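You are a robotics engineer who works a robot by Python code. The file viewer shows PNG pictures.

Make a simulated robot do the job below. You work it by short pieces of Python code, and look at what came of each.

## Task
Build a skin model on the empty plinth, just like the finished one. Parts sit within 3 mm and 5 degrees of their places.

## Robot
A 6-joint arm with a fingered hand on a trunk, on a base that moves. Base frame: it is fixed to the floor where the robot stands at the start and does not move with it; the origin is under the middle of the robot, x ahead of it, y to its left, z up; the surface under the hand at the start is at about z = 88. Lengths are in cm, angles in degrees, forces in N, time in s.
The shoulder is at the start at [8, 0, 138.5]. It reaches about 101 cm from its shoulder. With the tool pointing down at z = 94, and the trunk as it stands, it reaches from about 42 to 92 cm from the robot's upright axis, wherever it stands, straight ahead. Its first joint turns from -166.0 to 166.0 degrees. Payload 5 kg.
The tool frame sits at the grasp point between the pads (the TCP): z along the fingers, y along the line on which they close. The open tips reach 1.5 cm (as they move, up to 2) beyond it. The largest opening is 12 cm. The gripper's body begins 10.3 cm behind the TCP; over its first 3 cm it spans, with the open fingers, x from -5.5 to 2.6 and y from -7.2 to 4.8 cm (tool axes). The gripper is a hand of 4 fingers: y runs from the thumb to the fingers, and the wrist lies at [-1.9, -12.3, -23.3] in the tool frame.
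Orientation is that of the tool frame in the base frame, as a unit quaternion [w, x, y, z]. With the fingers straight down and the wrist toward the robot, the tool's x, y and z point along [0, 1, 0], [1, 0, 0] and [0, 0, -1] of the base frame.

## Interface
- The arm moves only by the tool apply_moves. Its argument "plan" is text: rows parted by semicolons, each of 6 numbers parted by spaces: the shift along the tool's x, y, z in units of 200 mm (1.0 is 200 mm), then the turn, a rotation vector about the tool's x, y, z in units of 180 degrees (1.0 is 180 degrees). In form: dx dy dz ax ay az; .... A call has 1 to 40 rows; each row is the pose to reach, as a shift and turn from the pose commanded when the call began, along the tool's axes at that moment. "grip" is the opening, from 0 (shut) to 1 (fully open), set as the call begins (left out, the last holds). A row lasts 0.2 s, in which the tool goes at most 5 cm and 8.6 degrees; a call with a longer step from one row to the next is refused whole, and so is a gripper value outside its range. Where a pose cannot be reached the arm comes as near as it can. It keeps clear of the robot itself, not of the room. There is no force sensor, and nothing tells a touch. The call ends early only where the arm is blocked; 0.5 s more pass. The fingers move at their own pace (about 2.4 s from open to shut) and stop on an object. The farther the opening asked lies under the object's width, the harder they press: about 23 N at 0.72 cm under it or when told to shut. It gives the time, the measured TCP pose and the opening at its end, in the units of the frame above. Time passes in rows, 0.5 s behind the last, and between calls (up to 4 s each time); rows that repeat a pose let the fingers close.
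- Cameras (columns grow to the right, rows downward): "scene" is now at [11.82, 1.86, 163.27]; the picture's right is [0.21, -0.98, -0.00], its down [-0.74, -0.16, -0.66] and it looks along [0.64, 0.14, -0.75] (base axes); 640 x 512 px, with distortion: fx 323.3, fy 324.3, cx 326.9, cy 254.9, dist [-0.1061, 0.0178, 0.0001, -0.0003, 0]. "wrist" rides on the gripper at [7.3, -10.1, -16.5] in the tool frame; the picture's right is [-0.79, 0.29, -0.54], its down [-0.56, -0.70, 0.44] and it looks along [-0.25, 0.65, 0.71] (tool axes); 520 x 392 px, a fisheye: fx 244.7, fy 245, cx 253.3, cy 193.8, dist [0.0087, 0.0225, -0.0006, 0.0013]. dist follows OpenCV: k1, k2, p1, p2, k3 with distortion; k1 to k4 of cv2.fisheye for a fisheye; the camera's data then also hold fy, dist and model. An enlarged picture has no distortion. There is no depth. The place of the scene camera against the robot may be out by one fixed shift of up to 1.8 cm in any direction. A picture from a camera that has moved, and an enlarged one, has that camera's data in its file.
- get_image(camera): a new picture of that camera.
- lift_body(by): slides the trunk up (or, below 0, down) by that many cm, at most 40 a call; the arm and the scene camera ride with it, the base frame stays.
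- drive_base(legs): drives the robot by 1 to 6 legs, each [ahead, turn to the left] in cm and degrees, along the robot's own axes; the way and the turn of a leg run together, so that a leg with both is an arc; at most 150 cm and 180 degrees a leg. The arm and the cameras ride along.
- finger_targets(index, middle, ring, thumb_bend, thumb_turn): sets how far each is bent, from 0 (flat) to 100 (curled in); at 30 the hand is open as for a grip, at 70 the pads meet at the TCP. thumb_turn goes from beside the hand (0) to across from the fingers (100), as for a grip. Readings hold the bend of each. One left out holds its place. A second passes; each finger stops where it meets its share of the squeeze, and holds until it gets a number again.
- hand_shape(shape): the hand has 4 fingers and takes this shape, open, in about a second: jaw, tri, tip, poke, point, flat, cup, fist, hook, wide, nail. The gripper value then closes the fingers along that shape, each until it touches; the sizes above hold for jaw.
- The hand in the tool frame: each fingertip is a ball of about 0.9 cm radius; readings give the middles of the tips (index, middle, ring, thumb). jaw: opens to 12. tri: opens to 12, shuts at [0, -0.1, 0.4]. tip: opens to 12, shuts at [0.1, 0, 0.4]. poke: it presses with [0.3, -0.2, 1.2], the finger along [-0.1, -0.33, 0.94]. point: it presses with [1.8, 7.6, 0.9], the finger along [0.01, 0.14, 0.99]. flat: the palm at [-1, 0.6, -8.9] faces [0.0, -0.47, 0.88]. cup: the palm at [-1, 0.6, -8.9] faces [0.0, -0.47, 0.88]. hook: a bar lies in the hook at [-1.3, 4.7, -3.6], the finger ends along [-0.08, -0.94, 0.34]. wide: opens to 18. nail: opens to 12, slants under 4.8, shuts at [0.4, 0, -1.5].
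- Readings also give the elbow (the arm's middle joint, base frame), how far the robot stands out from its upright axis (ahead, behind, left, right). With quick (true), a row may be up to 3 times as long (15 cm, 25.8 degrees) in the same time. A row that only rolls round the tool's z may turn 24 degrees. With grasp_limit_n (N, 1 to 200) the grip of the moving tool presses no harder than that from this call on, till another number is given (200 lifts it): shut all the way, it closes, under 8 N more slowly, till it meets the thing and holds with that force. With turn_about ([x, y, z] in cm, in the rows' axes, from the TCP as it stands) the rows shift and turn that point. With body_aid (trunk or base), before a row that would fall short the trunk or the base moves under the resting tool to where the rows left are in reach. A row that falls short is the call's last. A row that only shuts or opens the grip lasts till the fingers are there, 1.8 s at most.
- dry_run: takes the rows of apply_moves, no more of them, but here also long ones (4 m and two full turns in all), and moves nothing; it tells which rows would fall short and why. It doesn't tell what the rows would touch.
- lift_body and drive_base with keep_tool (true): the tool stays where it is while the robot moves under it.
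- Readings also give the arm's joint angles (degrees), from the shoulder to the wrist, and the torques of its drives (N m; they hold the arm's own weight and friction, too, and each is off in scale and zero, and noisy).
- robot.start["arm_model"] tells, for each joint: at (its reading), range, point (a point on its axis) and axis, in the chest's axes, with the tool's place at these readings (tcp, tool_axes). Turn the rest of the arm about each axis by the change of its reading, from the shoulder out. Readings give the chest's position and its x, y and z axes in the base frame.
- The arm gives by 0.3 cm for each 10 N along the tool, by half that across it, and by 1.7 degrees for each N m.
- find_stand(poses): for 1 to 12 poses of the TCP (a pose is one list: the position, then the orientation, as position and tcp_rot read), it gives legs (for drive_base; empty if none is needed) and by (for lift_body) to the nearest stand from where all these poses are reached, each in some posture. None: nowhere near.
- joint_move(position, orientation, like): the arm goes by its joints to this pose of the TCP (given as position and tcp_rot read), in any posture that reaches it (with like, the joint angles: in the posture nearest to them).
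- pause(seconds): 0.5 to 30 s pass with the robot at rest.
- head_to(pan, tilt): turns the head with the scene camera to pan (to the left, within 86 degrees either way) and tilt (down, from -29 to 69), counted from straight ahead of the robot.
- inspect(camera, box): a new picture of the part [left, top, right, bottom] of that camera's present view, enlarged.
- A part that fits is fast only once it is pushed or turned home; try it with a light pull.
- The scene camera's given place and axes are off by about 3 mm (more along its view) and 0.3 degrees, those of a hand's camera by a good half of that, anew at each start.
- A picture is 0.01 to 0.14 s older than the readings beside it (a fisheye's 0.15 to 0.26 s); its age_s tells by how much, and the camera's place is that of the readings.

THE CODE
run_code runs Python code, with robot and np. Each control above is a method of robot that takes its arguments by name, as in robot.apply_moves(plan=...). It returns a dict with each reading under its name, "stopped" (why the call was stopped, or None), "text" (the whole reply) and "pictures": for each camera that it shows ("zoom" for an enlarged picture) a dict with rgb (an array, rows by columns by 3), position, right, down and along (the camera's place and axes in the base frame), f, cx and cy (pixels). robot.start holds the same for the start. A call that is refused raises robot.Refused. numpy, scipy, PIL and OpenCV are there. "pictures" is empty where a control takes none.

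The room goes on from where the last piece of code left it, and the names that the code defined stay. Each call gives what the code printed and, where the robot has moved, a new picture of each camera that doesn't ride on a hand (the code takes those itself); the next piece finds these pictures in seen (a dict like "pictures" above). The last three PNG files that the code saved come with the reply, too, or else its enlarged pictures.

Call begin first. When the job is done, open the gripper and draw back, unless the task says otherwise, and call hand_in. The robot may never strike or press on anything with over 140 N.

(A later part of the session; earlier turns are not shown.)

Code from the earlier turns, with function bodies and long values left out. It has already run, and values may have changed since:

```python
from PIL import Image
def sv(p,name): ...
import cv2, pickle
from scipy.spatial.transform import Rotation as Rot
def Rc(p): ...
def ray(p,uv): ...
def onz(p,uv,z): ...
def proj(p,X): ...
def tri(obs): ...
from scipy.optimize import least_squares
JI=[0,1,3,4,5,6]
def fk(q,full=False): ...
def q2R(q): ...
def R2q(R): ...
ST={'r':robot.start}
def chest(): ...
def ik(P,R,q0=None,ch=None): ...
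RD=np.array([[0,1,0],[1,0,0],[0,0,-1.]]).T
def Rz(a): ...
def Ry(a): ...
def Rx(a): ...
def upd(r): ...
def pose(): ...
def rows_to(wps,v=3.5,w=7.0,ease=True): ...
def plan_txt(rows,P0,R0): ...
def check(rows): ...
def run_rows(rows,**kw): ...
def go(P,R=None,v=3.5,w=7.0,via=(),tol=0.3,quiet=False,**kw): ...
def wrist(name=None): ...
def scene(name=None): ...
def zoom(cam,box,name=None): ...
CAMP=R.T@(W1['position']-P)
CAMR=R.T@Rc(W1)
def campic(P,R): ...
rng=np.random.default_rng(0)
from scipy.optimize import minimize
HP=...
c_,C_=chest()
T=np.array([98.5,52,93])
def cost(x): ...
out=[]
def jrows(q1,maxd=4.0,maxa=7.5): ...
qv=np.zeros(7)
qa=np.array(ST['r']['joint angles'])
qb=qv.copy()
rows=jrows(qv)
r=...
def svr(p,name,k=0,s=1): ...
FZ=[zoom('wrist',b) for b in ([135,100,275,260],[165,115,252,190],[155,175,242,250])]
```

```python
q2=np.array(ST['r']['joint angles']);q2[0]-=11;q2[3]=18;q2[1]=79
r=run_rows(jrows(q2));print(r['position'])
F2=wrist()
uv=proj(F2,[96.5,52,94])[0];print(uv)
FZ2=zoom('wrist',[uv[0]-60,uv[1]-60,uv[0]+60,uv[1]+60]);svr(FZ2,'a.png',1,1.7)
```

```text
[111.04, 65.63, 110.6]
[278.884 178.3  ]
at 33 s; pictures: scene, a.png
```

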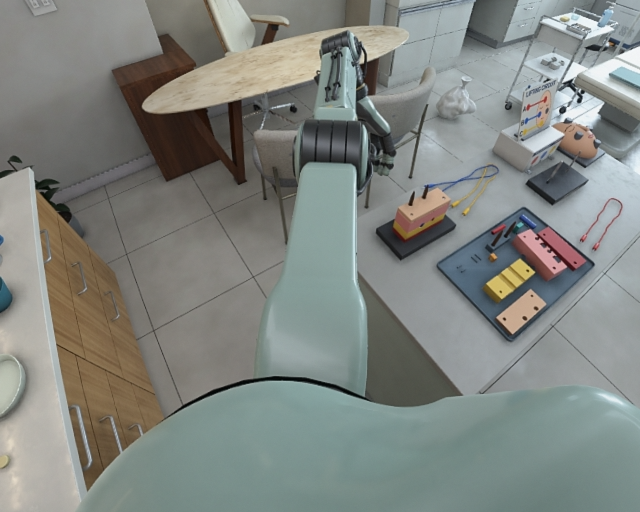

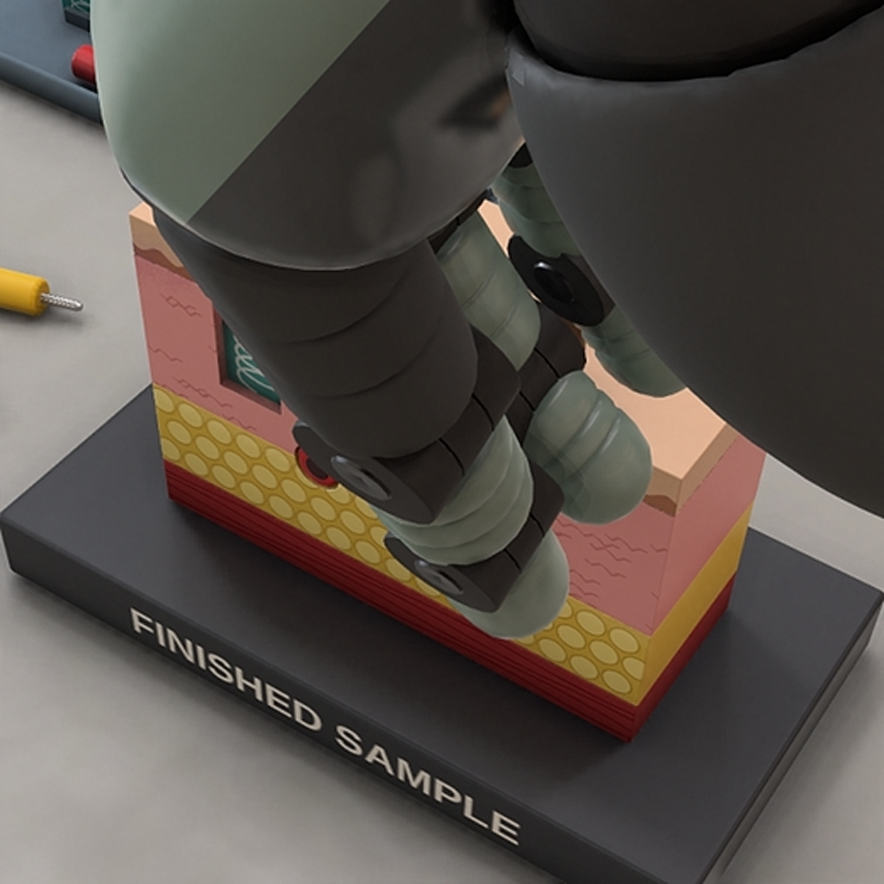

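```python
def ur(u,v,s=1.7,W=520): return (W-1-((v+.5)/s-.5),(u+.5)/s-.5)
pts={}
for n,a,b in [('TFL',(184,254),(129,211)),('TFR',(743,457),(682,481)),('BFL',(219,426),(170,497)),('BFR',(667,597),(631,742)),('PFL',(70,475),(2,515)),('PFLb',(80,506),(12,571)),('yl',(206,360),(153,385)),('rl',(215,408),(164,462))]:
    pts[n],e=tri([(FZ[0],ur(*a)),(FZ2,ur(*b))]);print(n,pts[n],e)
zt=(pts['TFL'][2]+pts['TFR'][2])/2
top={n:onz(FZ[0],ur(*a),zt)[0] for n,a in dict(FL=(184,254),FR=(743,457),BL=(282,105),BR=(787,280),hL=(304,161),hR=(721,307),a=(423,309),b=(608,376)).items()}
ex=top['FR']-top['FL'];L=np.linalg.norm(ex);ex/=L;ey=np.cross([0,0,1],ex);o=(top['FL']+top['FR']+top['BL']+top['BR'])/4
for n in top: print(n,round((top[n]-o)@ex,2),round((top[n]-o)@ey,2))
def onplane(p,uv,X0,n):
    d=ray(p,uv)[0];c=np.array(p['position']);return c+d*((X0-c)@n)/(d@n)
for n,a in dict(art=(372,419),vein=(509,472),tl=(275,366),tr=(336,383),ol=(466,414),orr=(511,430),h1=(404,406),h2=(578,471)).items():
    X=onplane(FZ[0],ur(*a),top['FL'],ey)-o;print(n,round(X@ex,2),round(X[2],2))
for n,a,k in (('tip1',(430,190),'a'),('tip2',(642,265),'b')):
    X=onplane(FZ[0],ur(*a),top[k],ey)-o;print(n,round(X@ex,2),round(X[2],2))
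q2=np.array(ST['r']['joint angles']);q2[0]=18
run_rows(jrows(q2));upd(robot.lift_body(by=10))
r=run_rows(jrows([18.0, 21.7, 0.0, 113.4, 22.4, -103.4, -26.6]));print(r['position'],r['joint angles'],r['chest position'])
```

```text
TFL [98.445 43.971 99.909] [0.041, 0.041]
TFR [99.484 59.115 99.783] [0.097, 0.097]
BFL [98.316 43.845 89.69 ] [0.022, 0.022]
BFR [99.51  59.159 89.904] [0.088, 0.088]
PFL [101.231  40.144  89.565] [0.02, 0.02]
PFLb [101.253  39.988  87.057] [0.018, 0.018]
yl [98.369 43.89  94.142] [0.05, 0.05]
rl [98.484 43.954 91.334] [0.024, 0.024]
FL -7.61 -2.83
FR 7.63 -2.83
BL -7.63 2.88
BR 7.61 2.78
hL -6.14 1.25
hR 6.11 1.2
a -1.21 -1.95
b 3.87 -1.97
art -2.25 -5.4
vein 2.02 -5.51
tl -5.28 -4.36
tr -3.36 -4.01
ol 0.53 -3.01
orr 1.84 -2.98
h1 -1.28 -3.88
h2 3.89 -3.89
tip1 -1.22 5.09
tip2 3.85 5.04
[114.62, 104.75, 111.49] [18.0, 21.9, 0.0, 113.5, 22.4, -103.7, -26.1] [53.13, 114.55, 149.76]
at 41 s; pictures: scene
```

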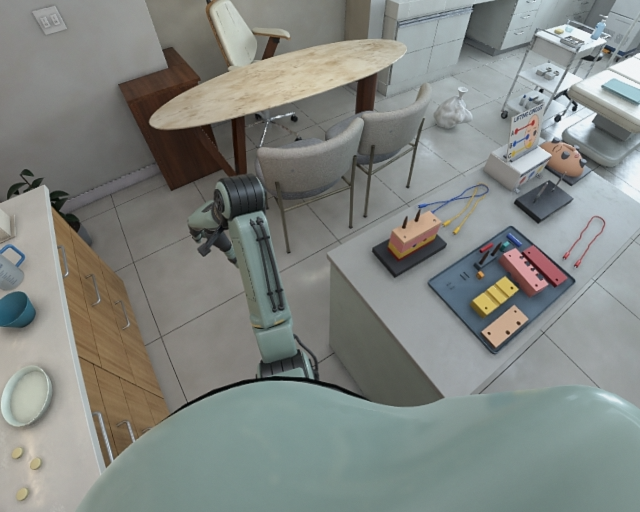

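```python
upd(robot.lift_body(by=4))
r=upd(robot.drive_base(legs=[[-40,46],[-39,45]]));print(r['robot x, y, heading'],r['text'][-60:])
x,y,h=r['robot x, y, heading']
r=upd(robot.drive_base(legs=[[-(y-13),0]]));print(r['robot x, y, heading'],r['text'][-60:])
x,y,h=r['robot x, y, heading']
r=upd(robot.drive_base(legs=[[0,-h-2]]));print(r['robot x, y, heading'],r['text'][-60:])
upd(robot.head_to(pan=5,tilt=52));
```

```text
[1.69, 65.29, 88.6] 001], [-0.0001, -0.0008, 1.0]]
head pan, tilt: [-34.9, 55.1]
[0.04, 14.23, 88.1] .0001], [0.0001, 0.0009, 1.0]]
head pan, tilt: [-34.9, 55.1]
[0.17, 14.03, -2.4] 001], [-0.0001, -0.0001, 1.0]]
head pan, tilt: [-34.9, 55.1]
at 57 s; pictures: scene
```

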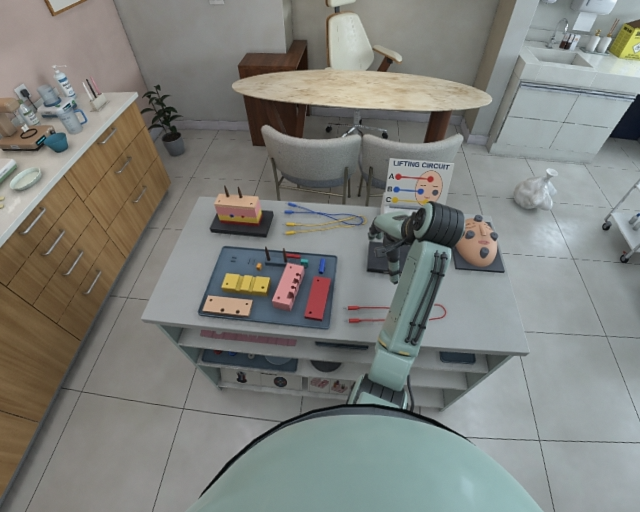

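```python
def ikb(P,R,ch=None):
    ch=ch or chest();az=-np.degrees(np.arctan2(P[1]-ch[0][1],P[0]-ch[0][0]-8))
    yaw=np.degrees(np.arctan2(R[1,1],R[0,1]));rel=(yaw+az+180)%360-180
    return min((ik(P,R,[az,40,0,60,a*np.sign(rel),-90,np.clip(-rel,-165,165)],ch) for a in (25,)),key=lambda s:s[1])
tests={'red':([64.6,19,89],[85]),'pink':([68,29,91],[80]),'yel':([68,43,90],[0,175]),'tan':([60,48,89],[0]),'blue':([77,18.6,89],[85,-95]),'teal':([78,25,91],[0,90]),'or':([76,40.6,90],[0,90]),'pl':([81,-7.5,92],[-3,87,-93,177]),'plhi':([81,-7.5,108],[-3,87,-93])}
for bx in (4,10):
  for cz in (138,146,154):
    s=''
    for n,(P,ys) in tests.items():
        for y in ys:
            q,e,pts=ikb(np.array(P,float),Rz(y)@RD,(np.array([bx,14,cz]),Rz(-2.4)))
            s+='%s%d:%s '%(n,y,'ok(%d,%d)'%(q[3],q[5]) if e<.05 else 'X%.1f'%e)
    print(bx,cz,s)
```

```text
4 138 red85:ok(86,-109) pink80:ok(84,-101) yel0:ok(93,-83) yel175:X2.8 tan0:ok(98,-87) blue85:ok(49,-95) blue-95:ok(48,-106) teal0:ok(87,-78) teal90:ok(45,-94) or0:ok(79,-76) or90:ok(45,-86) pl-3:ok(72,-73) pl87:X4.6 pl-93:ok(45,-92) pl177:X8.8 plhi-3:ok(82,-93) plhi87:X2.3 plhi-93:ok(60,-108) 
4 146 red85:ok(76,-99) pink80:ok(74,-91) yel0:ok(83,-71) yel175:X4.9 tan0:ok(89,-76) blue85:ok(27,-81) blue-95:ok(26,-91) teal0:ok(77,-66) teal90:ok(17,-78) or0:ok(68,-64) or90:ok(14,-68) pl-3:ok(61,-61) pl87:X6.5 pl-93:ok(20,-77) pl177:X10.6 plhi-3:ok(79,-84) plhi87:X3.1 plhi-93:ok(55,-101) 
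4 154 red85:ok(61,-88) pink80:ok(60,-80) yel0:ok(70,-59) yel175:X7.6 tan0:ok(76,-64) blue85:X2.5 blue-95:X2.6 teal0:ok(64,-52) teal90:X2.8 or0:ok(52,-51) or90:X3.0 pl-3:ok(44,-47) pl87:X9.1 pl-93:X2.7 pl177:X13.0 plhi-3:ok(72,-73) plhi87:X4.6 plhi-93:ok(45,-92) 
10 138 red85:ok(99,-113) pink80:ok(97,-105) yel0:ok(103,-88) yel175:X0.9 tan0:ok(107,-92) blue85:ok(70,-103) blue-95:ok(69,-114) teal0:ok(100,-83) teal90:ok(68,-103) or0:ok(91,-82) or90:ok(67,-94) pl-3:ok(86,-80) pl87:X0.7 pl-93:ok(68,-100) pl177:X4.6 plhi-3:ok(96,-101) plhi87:X0.8 plhi-93:X0.6 
10 146 red85:ok(89,-103) pink80:ok(88,-95) yel0:ok(93,-76) yel175:X1.2 tan0:ok(97,-80) blue85:ok(58,-93) blue-95:ok(56,-104) teal0:ok(91,-70) teal90:ok(56,-93) or0:ok(82,-70) or90:ok(55,-83) pl-3:ok(77,-68) pl87:X2.8 pl-93:ok(56,-90) pl177:X6.5 plhi-3:ok(92,-91) plhi87:ok(31,-109) plhi-93:ok(75,-109) 
10 154 red85:ok(76,-92) pink80:ok(76,-84) yel0:ok(81,-64) yel175:X4.0 tan0:ok(84,-68) blue85:ok(36,-79) blue-95:ok(34,-89) teal0:ok(78,-57) teal90:ok(34,-79) or0:ok(68,-57) or90:ok(32,-69) pl-3:ok(63,-55) pl87:X5.4 pl-93:ok(36,-77) pl177:X9.0 plhi-3:ok(86,-80) plhi87:X0.7 plhi-93:ok(68,-100)
at 57 s; pictures: none, as the robot has not moved
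```

```python
r=upd(robot.drive_base(legs=[[9,0]]));print(r['robot x, y, heading'],r['text'][-40:])
r=upd(robot.lift_body(by=146-r['chest position'][2]));print(r['position'],r['chest position'])
def zat(p,X,half,cam='wrist',name=None):
    uv=proj(p,X)[0];W,H=(520,392) if cam=='wrist' else (640,512)
    hx=half;hy=half if cam=='wrist' else half*0.8
    u=np.clip(uv[0],hx,W-hx);v=np.clip(uv[1],hy,H-hy)
    return zoom(cam,[u-hx,v-hy,u+hx,v+hy],name)
go([72,-22,106],Rz(0)@RD)
P1=wrist('a.png');PZ1=zat(P1,[81,-7.5,93],95,name='b.png')
```

```text
[9.54, 13.33, -2.5] .0002, 1.0]]
head pan, tilt: [5.1, 52.0]
[70.8, 2.63, 107.68] [9.13, 13.28, 145.98]
at [ 71.93 -21.93 105.97] err [-0.07  0.07 -0.03] rot [0.08 0.41 0.  ] w 11.98 q [38.3, 33.7, 0.0, 89.1, 23.0, -93.2, -33.4]
at 62 s; pictures: scene, a.png, b.png
```

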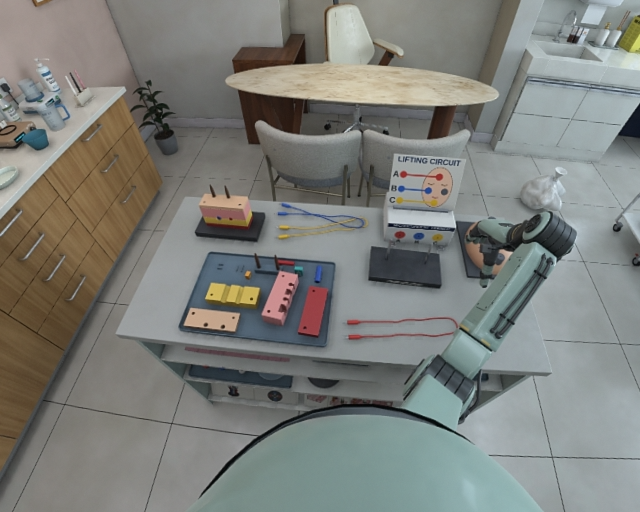

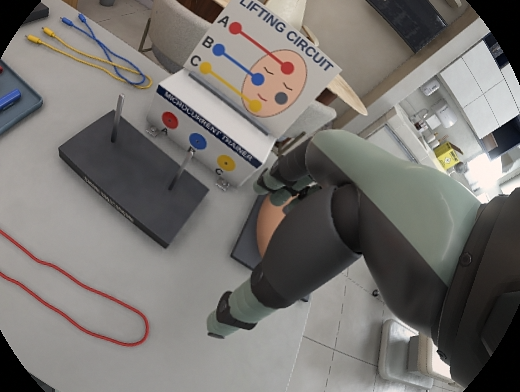

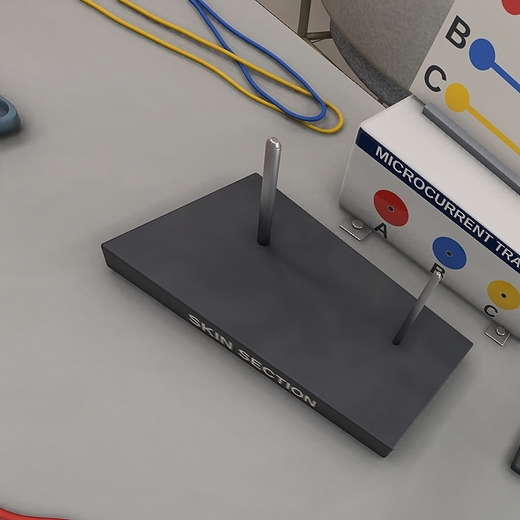

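```python
V={}
def shot(key,targets):
    p=wrist();V[key]={'full':p,'r':ST['r']}
    for n,(X,h) in targets.items(): V[key][n]=zat(p,X,h)
    return V[key]
def mont(ps,name,cols=2,s=1):
    ims=[np.asarray(p['rgb'] if isinstance(p,dict) else p).astype(np.uint8) for p in ps]
    H=max(i.shape[0] for i in ims);W=max(i.shape[1] for i in ims);rows=(len(ims)+cols-1)//cols
    M=np.zeros((rows*H,cols*W,3),np.uint8)
    for k,i in enumerate(ims): M[k//cols*H:k//cols*H+i.shape[0],k%cols*W:k%cols*W+i.shape[1]]=i
    if s!=1:M=cv2.resize(M,None,fx=s,fy=s,interpolation=cv2.INTER_CUBIC)
    Image.fromarray(M).save(name)
PL={'pl':([81,-7.5,92],90),'pL':([82.5,-1.5,94.5],40),'pR':([82,-13.5,94.5],40)}
shot('p1',PL)
sc=scene();V['s1']={'full':sc,'pl':zat(sc,[81,-7.5,92],55,'scene'),'tray':zat(sc,[69,34,89],90,'scene')}
go([70,-10,108],Rz(-50)@RD);shot('p2',PL)
mont([V['p2']['pl'],V['p2']['full'],V['p1']['pL'],V['p1']['pR']],'a.png');sv(V['s1']['pl'],'b.png');sv(V['s1']['tray'],'c.png')
```

```text
at [ 70.03 -10.07 108.03] err [ 0.03 -0.07  0.03] rot [-0.18 -0.19 -0.12] w 11.98 q [16.3, 22.5, 0.0, 112.6, -18.8, -101.5, 22.1]
at 65 s; pictures: scene, a.png, b.png, c.png
```

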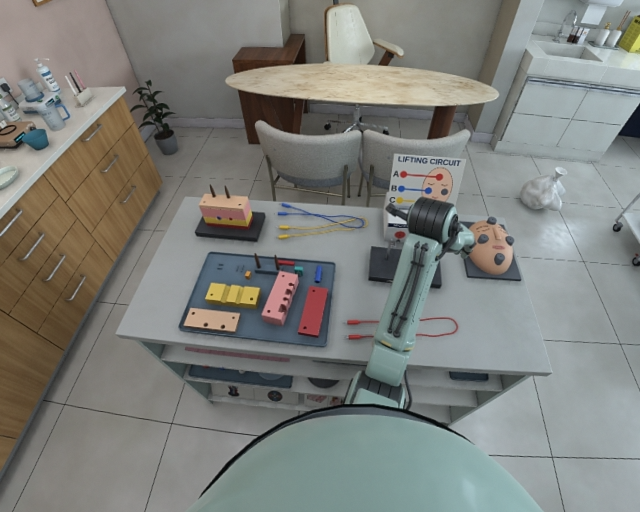

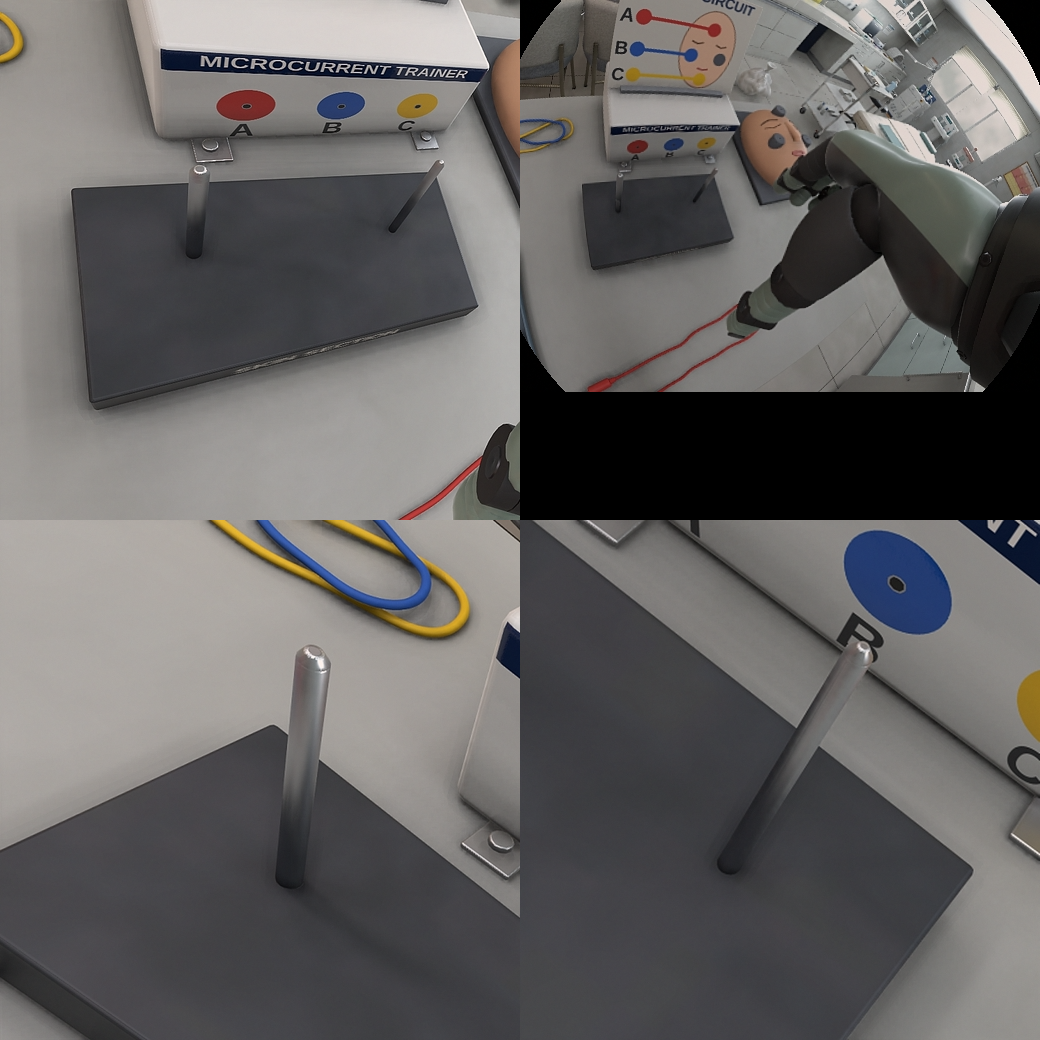

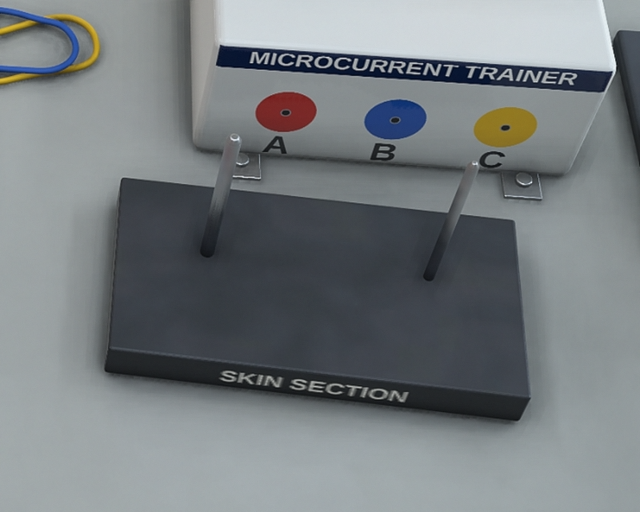

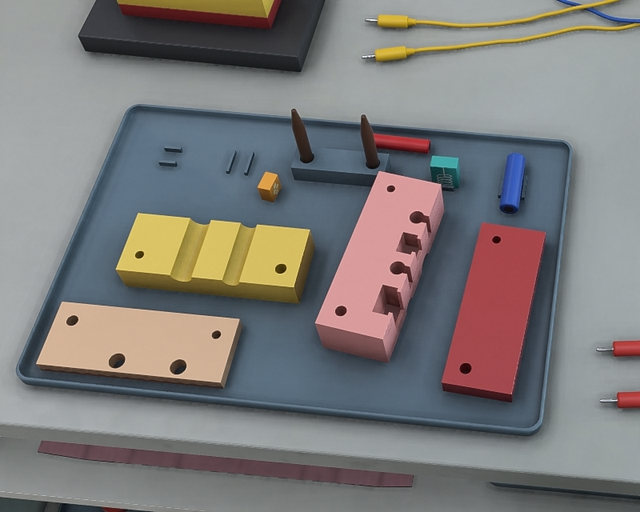

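```python
go([77,-19,107],Rz(30)@RD);shot('p3',PL)
TA={'red':([64.6,19,89],80),'pink':([68,29,91],80),'blue':([77,18.6,88],35),'teal':([77.7,25,89],35),'art':([80.5,29,88],35)}
TB={'yel':([68,43,90],75),'tan':([60,48,89],75),'or':([75.8,40.6,88.5],35),'hair':([77.6,34.3,92],55)}
go([62,12,105],Rz(0)@RD,via=[([68,-5,108],Rz(10)@RD)]);shot('A',TA)
go([60,21,105],Rz(-40)@RD);shot('C',TA)
go([60,32,105],Rz(0)@RD);shot('E',{**TB,'pink':TA['pink']})
go([77,34,107],Rz(80)@RD);shot('D',TB)
go([80,17,105],Rz(80)@RD);shot('B',TA)
mont([V[k]['full'] for k in 'ACEDB']+[V['p3']['full']],'a.png')
mont([V['A']['red'],V['B']['red'],V['A']['pink'],V['B']['pink']],'b.png')
mont([V['E']['yel'],V['D']['yel'],V['E']['tan'],V['D']['tan']],'c.png')
```

```text
at [ 77.06 -19.08 106.91] err [ 0.06 -0.08 -0.09] rot [-0.06 -0.1  -0.  ] w 11.98 q [36.0, 44.7, 0.0, 69.5, 34.4, -97.2, -58.7]
at [ 61.76  12.13 105.06] err [-0.24  0.13  0.06] rot [-0.08  0.08  0.  ] w 11.98 q [2.5, 4.3, 0.0, 133.7, 2.9, -101.1, -3.3]
at [ 60.12  20.9  105.15] err [ 0.12 -0.1   0.15] rot [ 0.15 -0.06 -0.2 ] w 11.98 q [-26.5, 7.8, 0.0, 129.2, -36.3, -113.9, 42.3]
at [ 59.85  32.17 104.85] err [-0.15  0.17 -0.15] rot [-0.16  0.    0.24] w 11.98 q [-31.8, 7.2, 0.0, 129.7, -17.6, -102.9, 19.8]
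at [ 77.13  33.83 107.12] err [ 0.13 -0.17  0.12] rot [ 0.34 -0.03  0.13] w 11.98 q [-10.3, 39.5, 0.0, 79.8, 36.5, -103.2, -58.4]
at [ 79.87  17.08 104.87] err [-0.13  0.08 -0.13] rot [0.24 0.09 0.02] w 11.98 q [5.2, 42.5, 0.0, 70.4, 39.1, -106.8, -74.0]
at 80 s; pictures: scene, a.png, b.png, c.png
```

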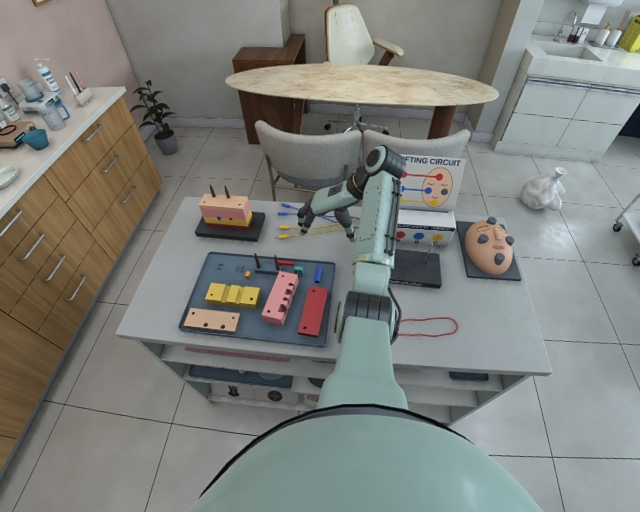

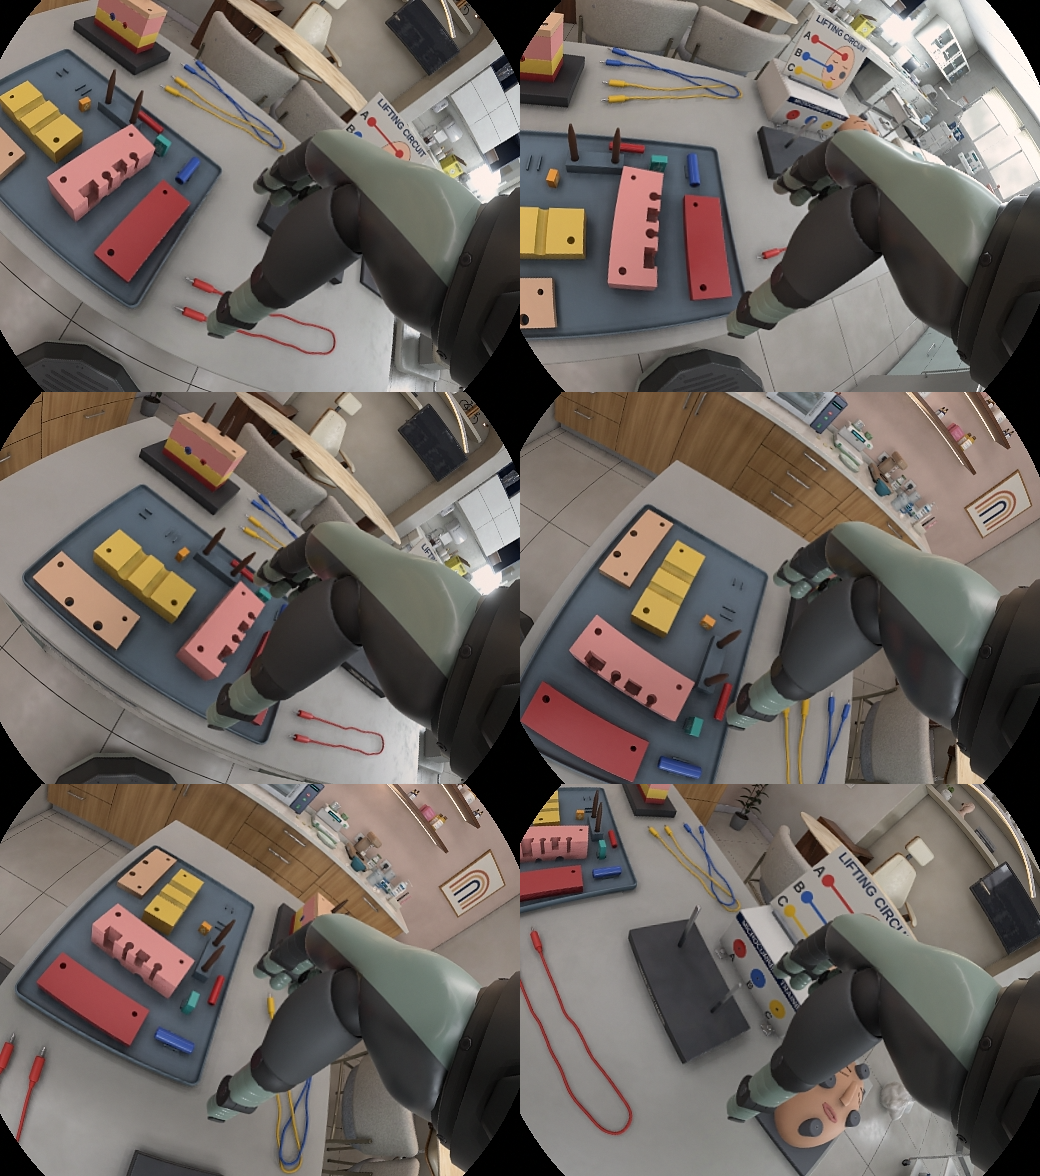

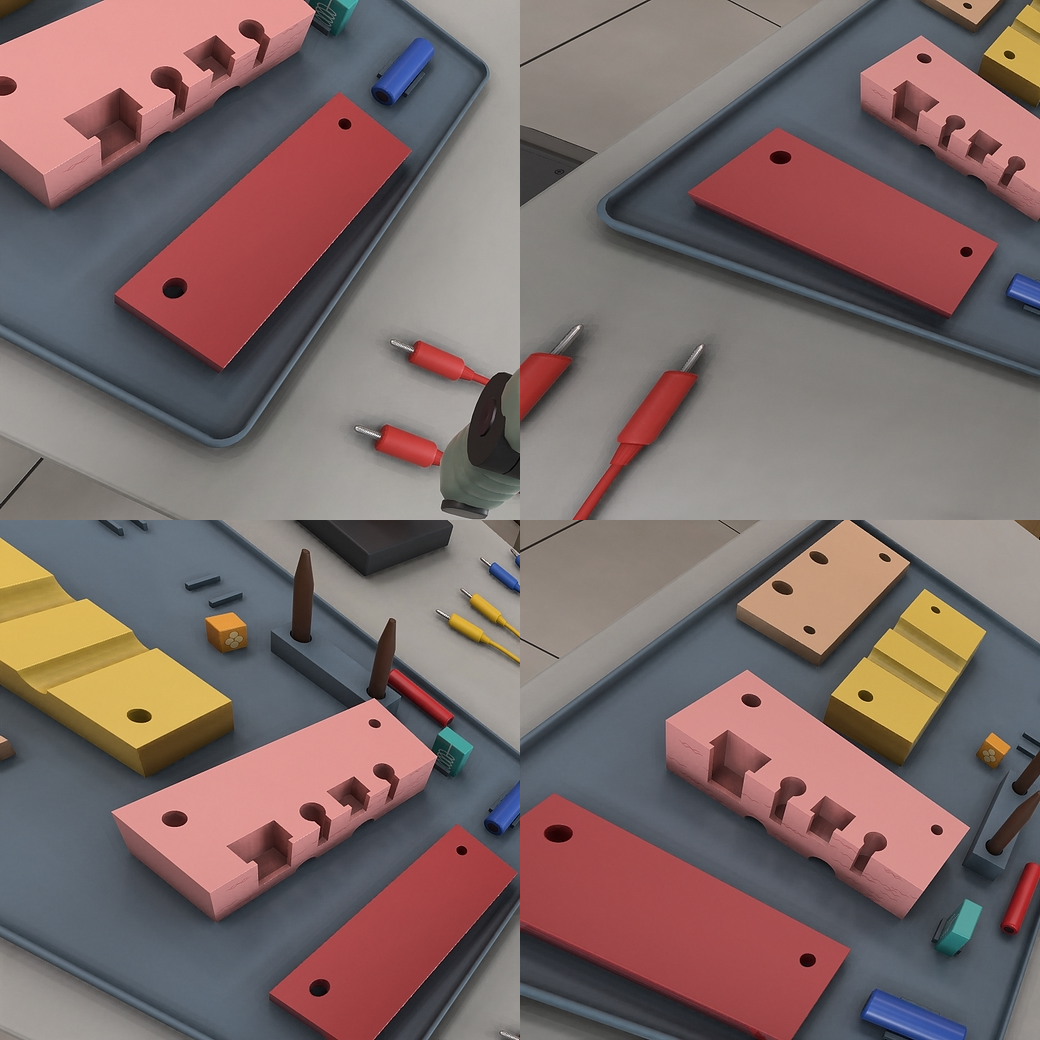

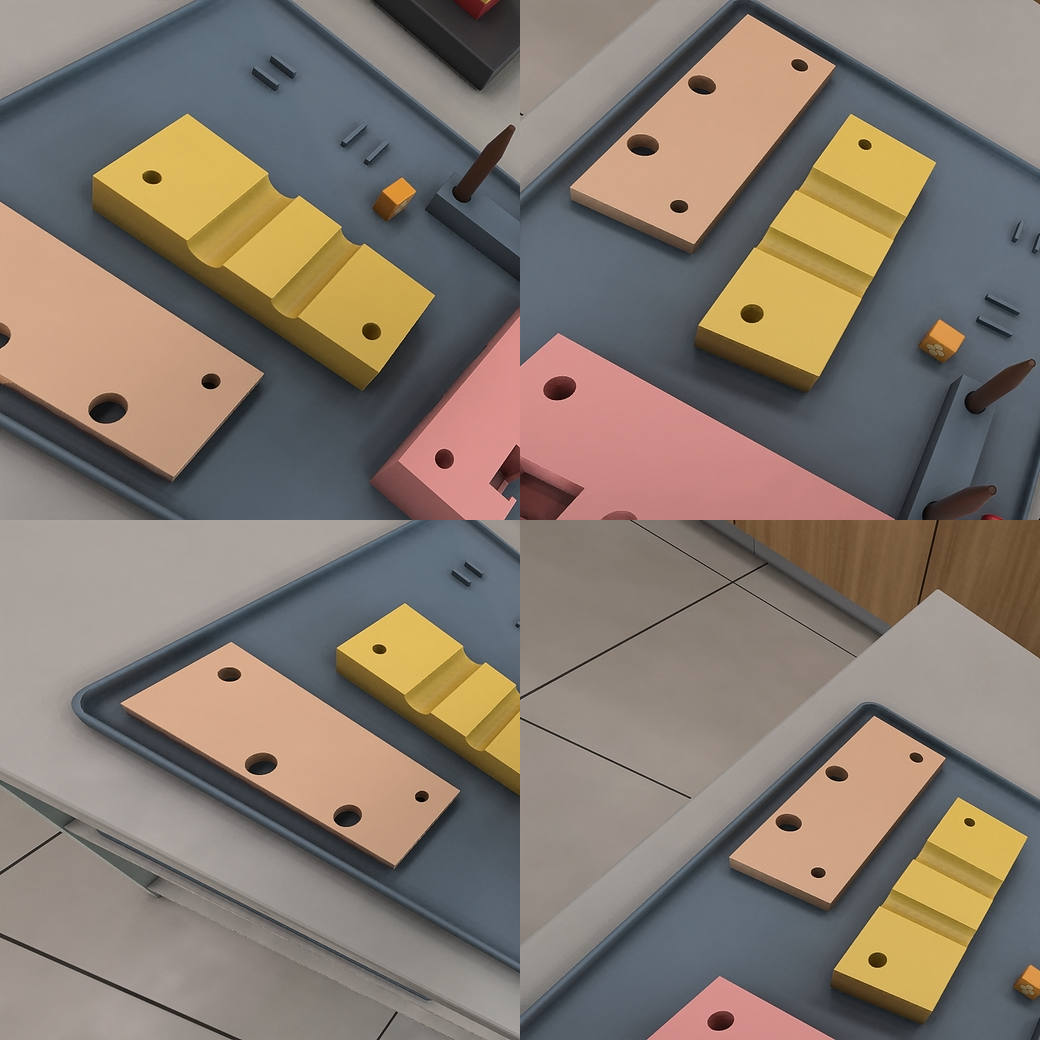

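```python
want={'p1':([72,-22,106],0),'p2':([70,-10,108],-50),'p3':([77,-19,107],30),'A':([62,12,105],0),'C':([60,21,105],-40),'E':([60,32,105],0),'D':([77,34,107],80),'B':([80,17,105],80)}
for k in want:
    r=V[k]['r'];P=np.array(r['position']);R=q2R(r['tcp_rot']);p=V[k]['full']
    c=np.array(r['chest position']);C=np.array(r['chest axes']).T;Pf,Rf=fk(np.array(r['joint angles']))
    print(k,R.T@(p['position']-P),np.degrees(Rot.from_matrix((R@CAMR).T@Rc(p)).as_rotvec()).round(2),'fk',(C@Pf+c-P).round(2),'chest',c, 'camTCP',(p['position']-Rc(p)@CAMR.T@CAMP-want[k][0]).round(2))
mont([V[k][n] for n in ('blue','teal','art') for k in 'ACB'],'a.png',3,0.75)
mont([V[k][n] for n in ('or','hair') for k in 'ED'],'b.png')
```

```text
p1 [  7.313 -10.167 -16.468] [ 0.04  0.01 -0.09] fk [ 0.09 -0.05  0.07] chest [  9.14  13.26 145.98] camTCP [ 0.07 -0.    0.18]
p2 [  7.288 -10.199 -16.402] [0.04 0.12 0.08] fk [-0.03 -0.04 -0.08] chest [  9.15  13.27 145.98] camTCP [ 0.01 -0.23  0.19]
p3 [  7.468 -10.147 -16.363] [0.06 0.02 0.14] fk [-0.16  0.19 -0.17] chest [  9.14  13.38 145.85] camTCP [0.15 0.08 0.01]
A [  7.267 -10.013 -16.276] [0.04 0.12 0.1 ] fk [-0.02 -0.05 -0.04] chest [  9.06  13.35 145.96] camTCP [ 0.06 -0.01  0.1 ]
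C [  7.421 -10.296 -16.5  ] [ 0.11  0.12 -0.01] fk [-0.12  0.09 -0.07] chest [  9.06  13.34 145.96] camTCP [ 0.16 -0.11  0.42]
E [  7.217 -10.099 -16.37 ] [0.19 0.15 0.03] fk [ 0.01 -0.07  0.09] chest [  9.07  13.36 145.96] camTCP [0.11 0.   0.  ]
D [  7.213 -10.067 -16.457] [0.06 0.08 0.06] fk [-0.07  0.03 -0.04] chest [  9.04  13.34 145.96] camTCP [0.35 0.04 0.33]
B [  7.33  -10.024 -16.491] [ 0.05  0.04 -0.08] fk [-0.03  0.01  0.09] chest [  9.07  13.32 145.96] camTCP [-0.02  0.35  0.11]
at 80 s; pictures: a.png, b.png
```

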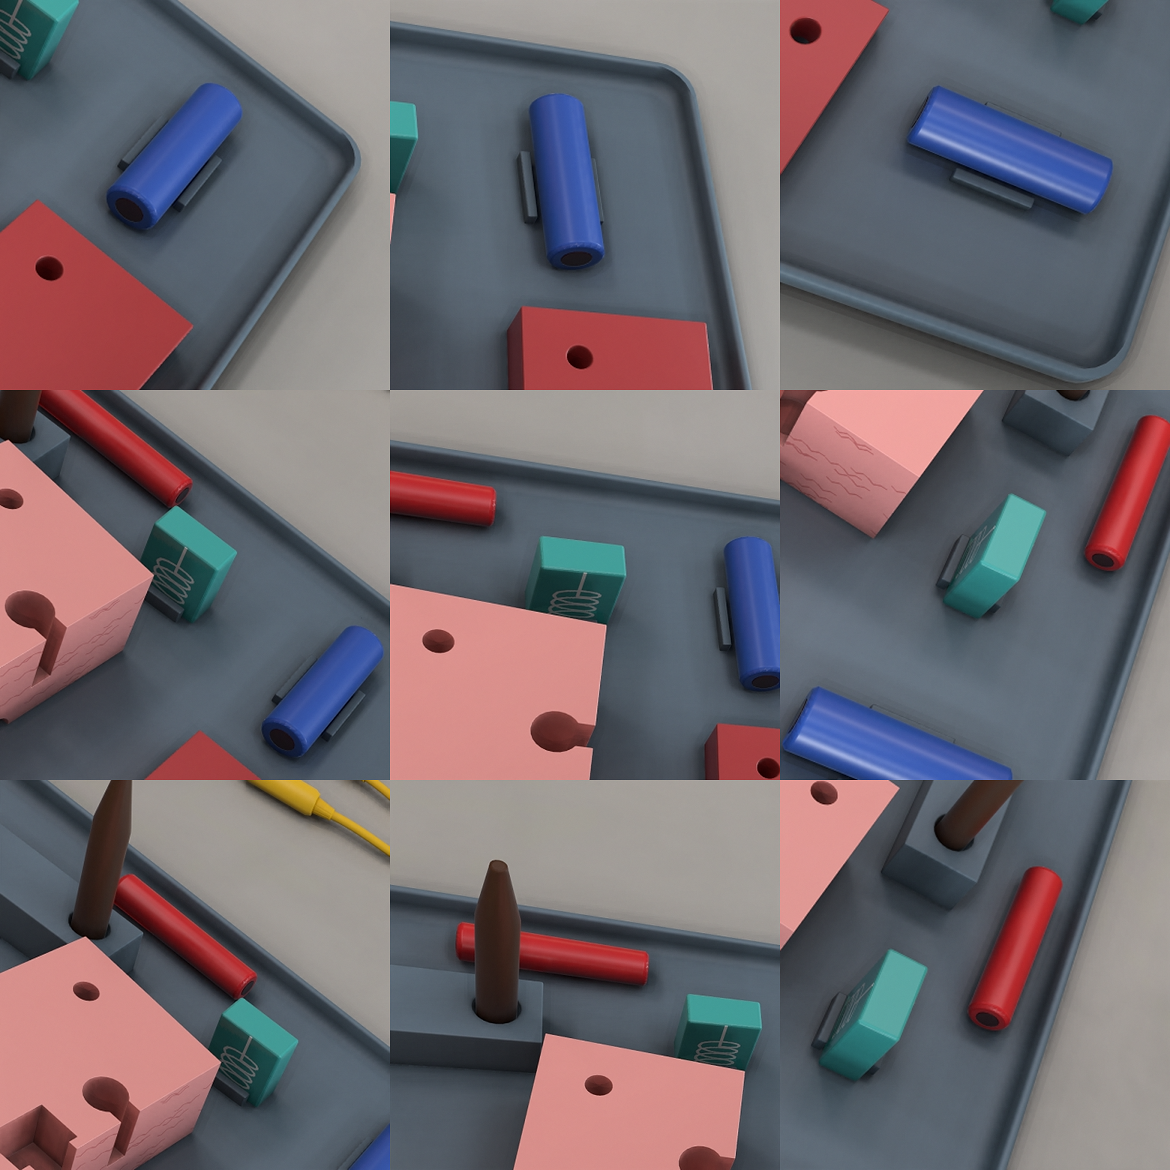

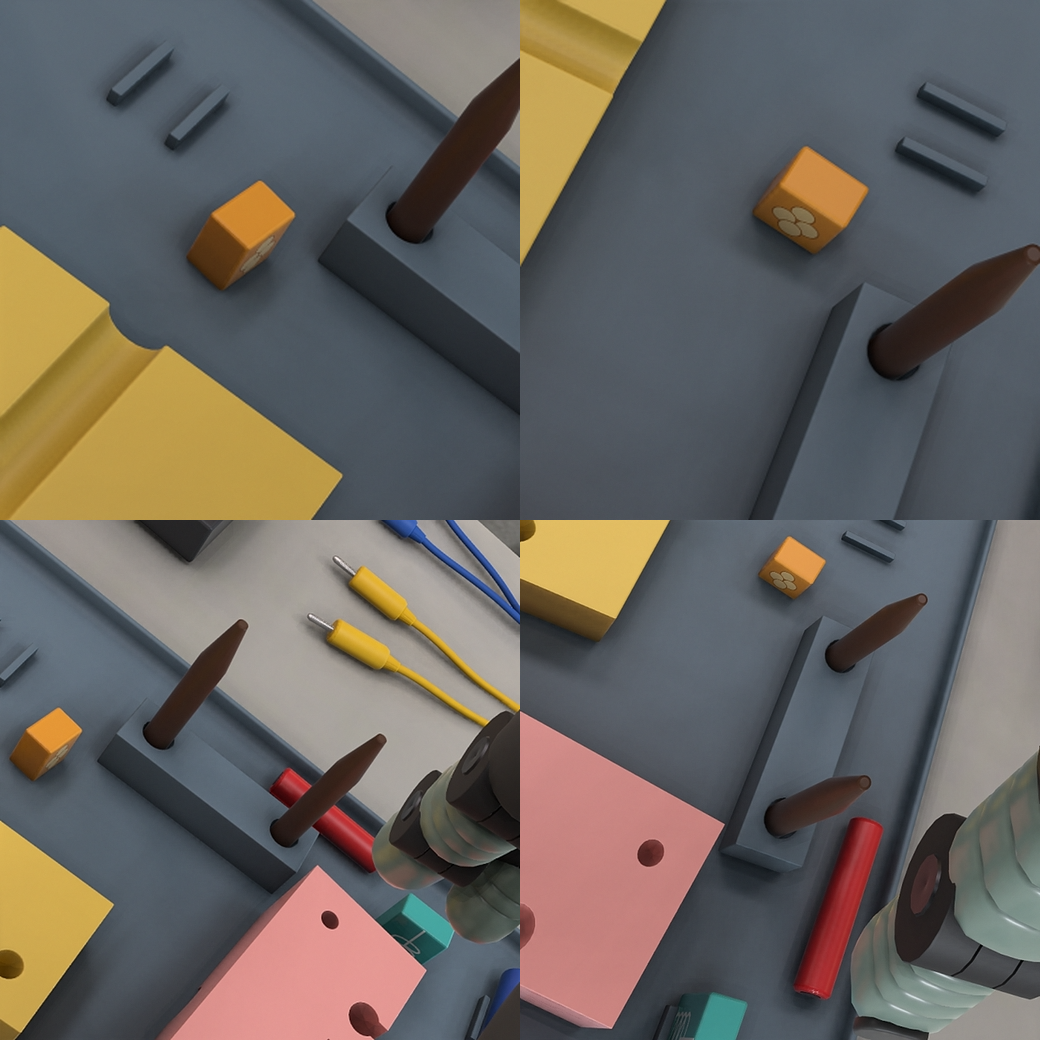

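```python
from scipy.ndimage import map_coordinates, gaussian_filter
def seg(A,B,n=14,m=0.06):
    A=np.array(A,float);B=np.array(B,float);s=np.linspace(m,1-m,n)[:,None]
    return A+s*(B-A),np.tile((B-A)/np.linalg.norm(B-A),(n,1))
def circ(c,r,n=16,a0=0,a1=360):
    a=np.radians(np.linspace(a0,a1,n,endpoint=False))
    return np.array(c,float)+r*np.c_[np.cos(a),np.sin(a),0*a],np.c_[-np.sin(a),np.cos(a),0*a]
def sil(A,B,r,cam,n=10,r2=None):
    A=np.array(A,float);B=np.array(B,float);d=(B-A)/np.linalg.norm(B-A);v=cam-A;v=v-(v@d)*d;D=np.linalg.norm(v);v/=D;w=np.cross(d,v)
    r2=r if r2 is None else r2
    o=lambda r,s:r*(r/D*v+s*np.sqrt(1-(r/D)**2)*w)
    return [seg(A+o(r,s),B+o(r2,s),n,0.0) for s in (1,-1)]
def cat(L): return np.vstack([l[0] for l in L]),np.vstack([l[1] for l in L])
def xf(L,P,R): X,T=cat(L);return X@R.T+P,T@R.T
_ic={}
def fimg(p):
    k=id(p['rgb'])
    if k not in _ic:
        if len(_ic)>60:_ic.clear()
        im=np.sqrt(np.asarray(p['rgb'],float)+8)*16
        _ic[k]=(p['rgb'],gaussian_filter(im,(0.8,0.8,0)))
    return _ic[k][1]
def search(p,X,T,k,thr=2.5):
    im=fimg(p);H,W=im.shape[:2];u=proj(p,X);t=proj(p,X+0.02*T)-u;t/=np.linalg.norm(t,axis=1)[:,None]+1e-12;n=np.c_[-t[:,1],t[:,0]]
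    s=np.arange(-k-1,k+1.01,0.5);prof=0
    for o in (-1.5,0,1.5):
        g=u[:,None]+s[None,:,None]*n[:,None]+o*t[:,None]
        prof=prof+np.stack([map_coordinates(im[...,c],[g[...,1],g[...,0]],order=1,mode='nearest') for c in range(3)],-1)/3
    G=np.linalg.norm(prof[:,2:]-prof[:,:-2],axis=2);s=s[1:-1]
    j=np.argmax((G*np.exp(-(s/(1.2*k))**2))[:,1:-1],1)+1;i=np.arange(len(u))
    for _ in range(3):
        j=np.clip(j+(G[i,j+1]>G[i,j]).astype(int)-(G[i,j-1]>G[i,j]).astype(int),1,len(s)-2)
    a,b,c=G[i,j-1],G[i,j],G[i,j+1];d=s[j]+0.5*np.clip(0.5*(a-c)/np.minimum(a-2*b+c,-1e-6),-1,1)
    ok=(b>thr)&(u[:,0]>3)&(u[:,0]<W-4)&(u[:,1]>3)&(u[:,1]<H-4)&(np.abs(d)<k)
    return u+d[:,None]*n,n,ok
def efit(model,x0,views,ks=(12,6,3,2),prior=None,verb=True,thr=2.5):
    x=np.array(x0,float);x0=x.copy()
    for k in ks:
        M=[search(p,*model(x,p),k,thr) for p in views]
        def f(x):
            r=[((proj(p,model(x,p)[0])-m[0])*m[1]).sum(1)[m[2]] for p,m in zip(views,M)]
            if prior is not None: r.append((x-x0)/np.array(prior))
            return np.concatenate(r)
        s=least_squares(f,x,loss='cauchy',f_scale=max(0.6,k/5),x_scale='jac',max_nfev=25);x=s.x
    if verb:
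        print(' fit',x.round(3),'| med px',[(round(float(np.median(np.abs(((proj(p,model(x,p)[0])-m[0])*m[1]).sum(1)[m[2]]))),2) if m[2].any() else None,int(m[2].sum())) for p,m in zip(views,M)])
    return x
def over(p,X,col=(0,255,0),im=None,rad=1):
    im=np.ascontiguousarray(np.asarray(p['rgb']).astype(np.uint8)).copy() if im is None else im
    for u in proj(p,X):
        if np.all(np.abs(u)<3000): cv2.circle(im,(int(round(u[0]*16)),int(round(u[1]*16))),rad*16,col,-1,cv2.LINE_AA,4)
    return im
def slab_prims(kind,L,W,hb,ha,r1,r2):
    c=[(-W/2,L/2,0),(W/2,L/2,0),(W/2,-L/2,0),(-W/2,-L/2,0)]
    P=[seg(c[0],c[1],10),seg(c[2],c[3],10)]
    if kind=='yel':
        for a in (-W/2,W/2): P+=[seg((a,L/2,0),(a,3.2,0),8),seg((a,-L/2,0),(a,-3.2,0),8)]
    elif kind=='pink': P+=[seg(c[1],c[2],22),seg(c[0],(-W/2,5.5,0),5),seg(c[3],(-W/2,-4.5,0),7)]
    else: P+=[seg(c[1],c[2],22),seg(c[3],c[0],22)]
    return P+[circ((ha,hb,0),r1),circ((ha,-hb,0),r2)]
def init2(oL,oR):
    a,e1=tri(oL);b,e2=tri(oR);d=a-b;psi=np.degrees(np.arctan2(d[1],d[0]))-90
    print('holes',a,b,e1,e2,np.linalg.norm(d));return np.r_[(a+b)/2-Rz(psi)@[1.2,0,0],psi]
I={'red':init2([(V['A']['red'],(175,288)),(V['B']['red'],(260,157))],[(V['A']['red'],(344,124)),(V['B']['red'],(446,252))]),
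'pink':init2([(V['A']['pink'],(174,299)),(V['B']['pink'],(231,180))],[(V['A']['pink'],(374,203)),(V['B']['pink'],(417,310))]),
'yel':init2([(V['E']['yel'],(371,331)),(V['D']['yel'],(232,313))],[(V['E']['yel'],(151,177)),(V['D']['yel'],(345,144))]),
'tan':init2([(V['E']['tan'],(229,154)),(V['D']['tan'],(396,237))],[(V['E']['tan'],(421,277)),(V['D']['tan'],(298,352))])}
SL={};ims=[]
for n in I:
    vs=[V[k][n] for k in 'ACEDB' if n in V[k]]
    m=lambda x,p:xf(slab_prims(n,*x[4:]),x[:3],Rz(x[3]))
    SL[n]=efit(m,np.r_[I[n],15,5.5,6,1.2,.48,.38],vs);ims.append(over(vs[0],m(SL[n],0)[0]))
mont(ims,'a.png')
```

```text
holes [58.727 22.245 89.383] [70.861 20.767 89.058] [0.398, 0.398] [0.391, 0.391] 12.228145686556838
holes [61.883 32.404 92.054] [73.94  30.151 91.768] [0.335, 0.335] [0.336, 0.336] 12.268816151238163
holes [66.386 38.436 90.808] [67.102 50.559 90.781] [0.074, 0.074] [0.052, 0.052] 12.143569673945276
holes [61.548 55.01  89.26 ] [60.877 42.928 89.224] [0.061, 0.061] [0.046, 0.046] 12.10063350103497
 fit [64.491 20.606 90.178 82.613 14.847  5.541  5.951  1.191  0.458  0.351] | med px [(0.25, 96), (0.31, 96), (1.01, 8)]
 fit [67.688 30.214 92.335 78.916 15.053  5.609  6.005  1.2    0.457  0.342] | med px [(0.5, 85), (0.86, 61), (0.09, 86), (0.56, 29)]
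 fit [  67.917   44.354   90.935 -183.394   15.258    5.611    6.12     1.212    0.47     0.364] | med px [(0.13, 64), (0.15, 68)]
 fit [60.02  48.965 89.373 -3.083 15.23   5.611  6.115  1.197  0.461  0.36 ] | med px [(0.13, 84), (0.16, 96)]
at 80 s; pictures: a.png
```

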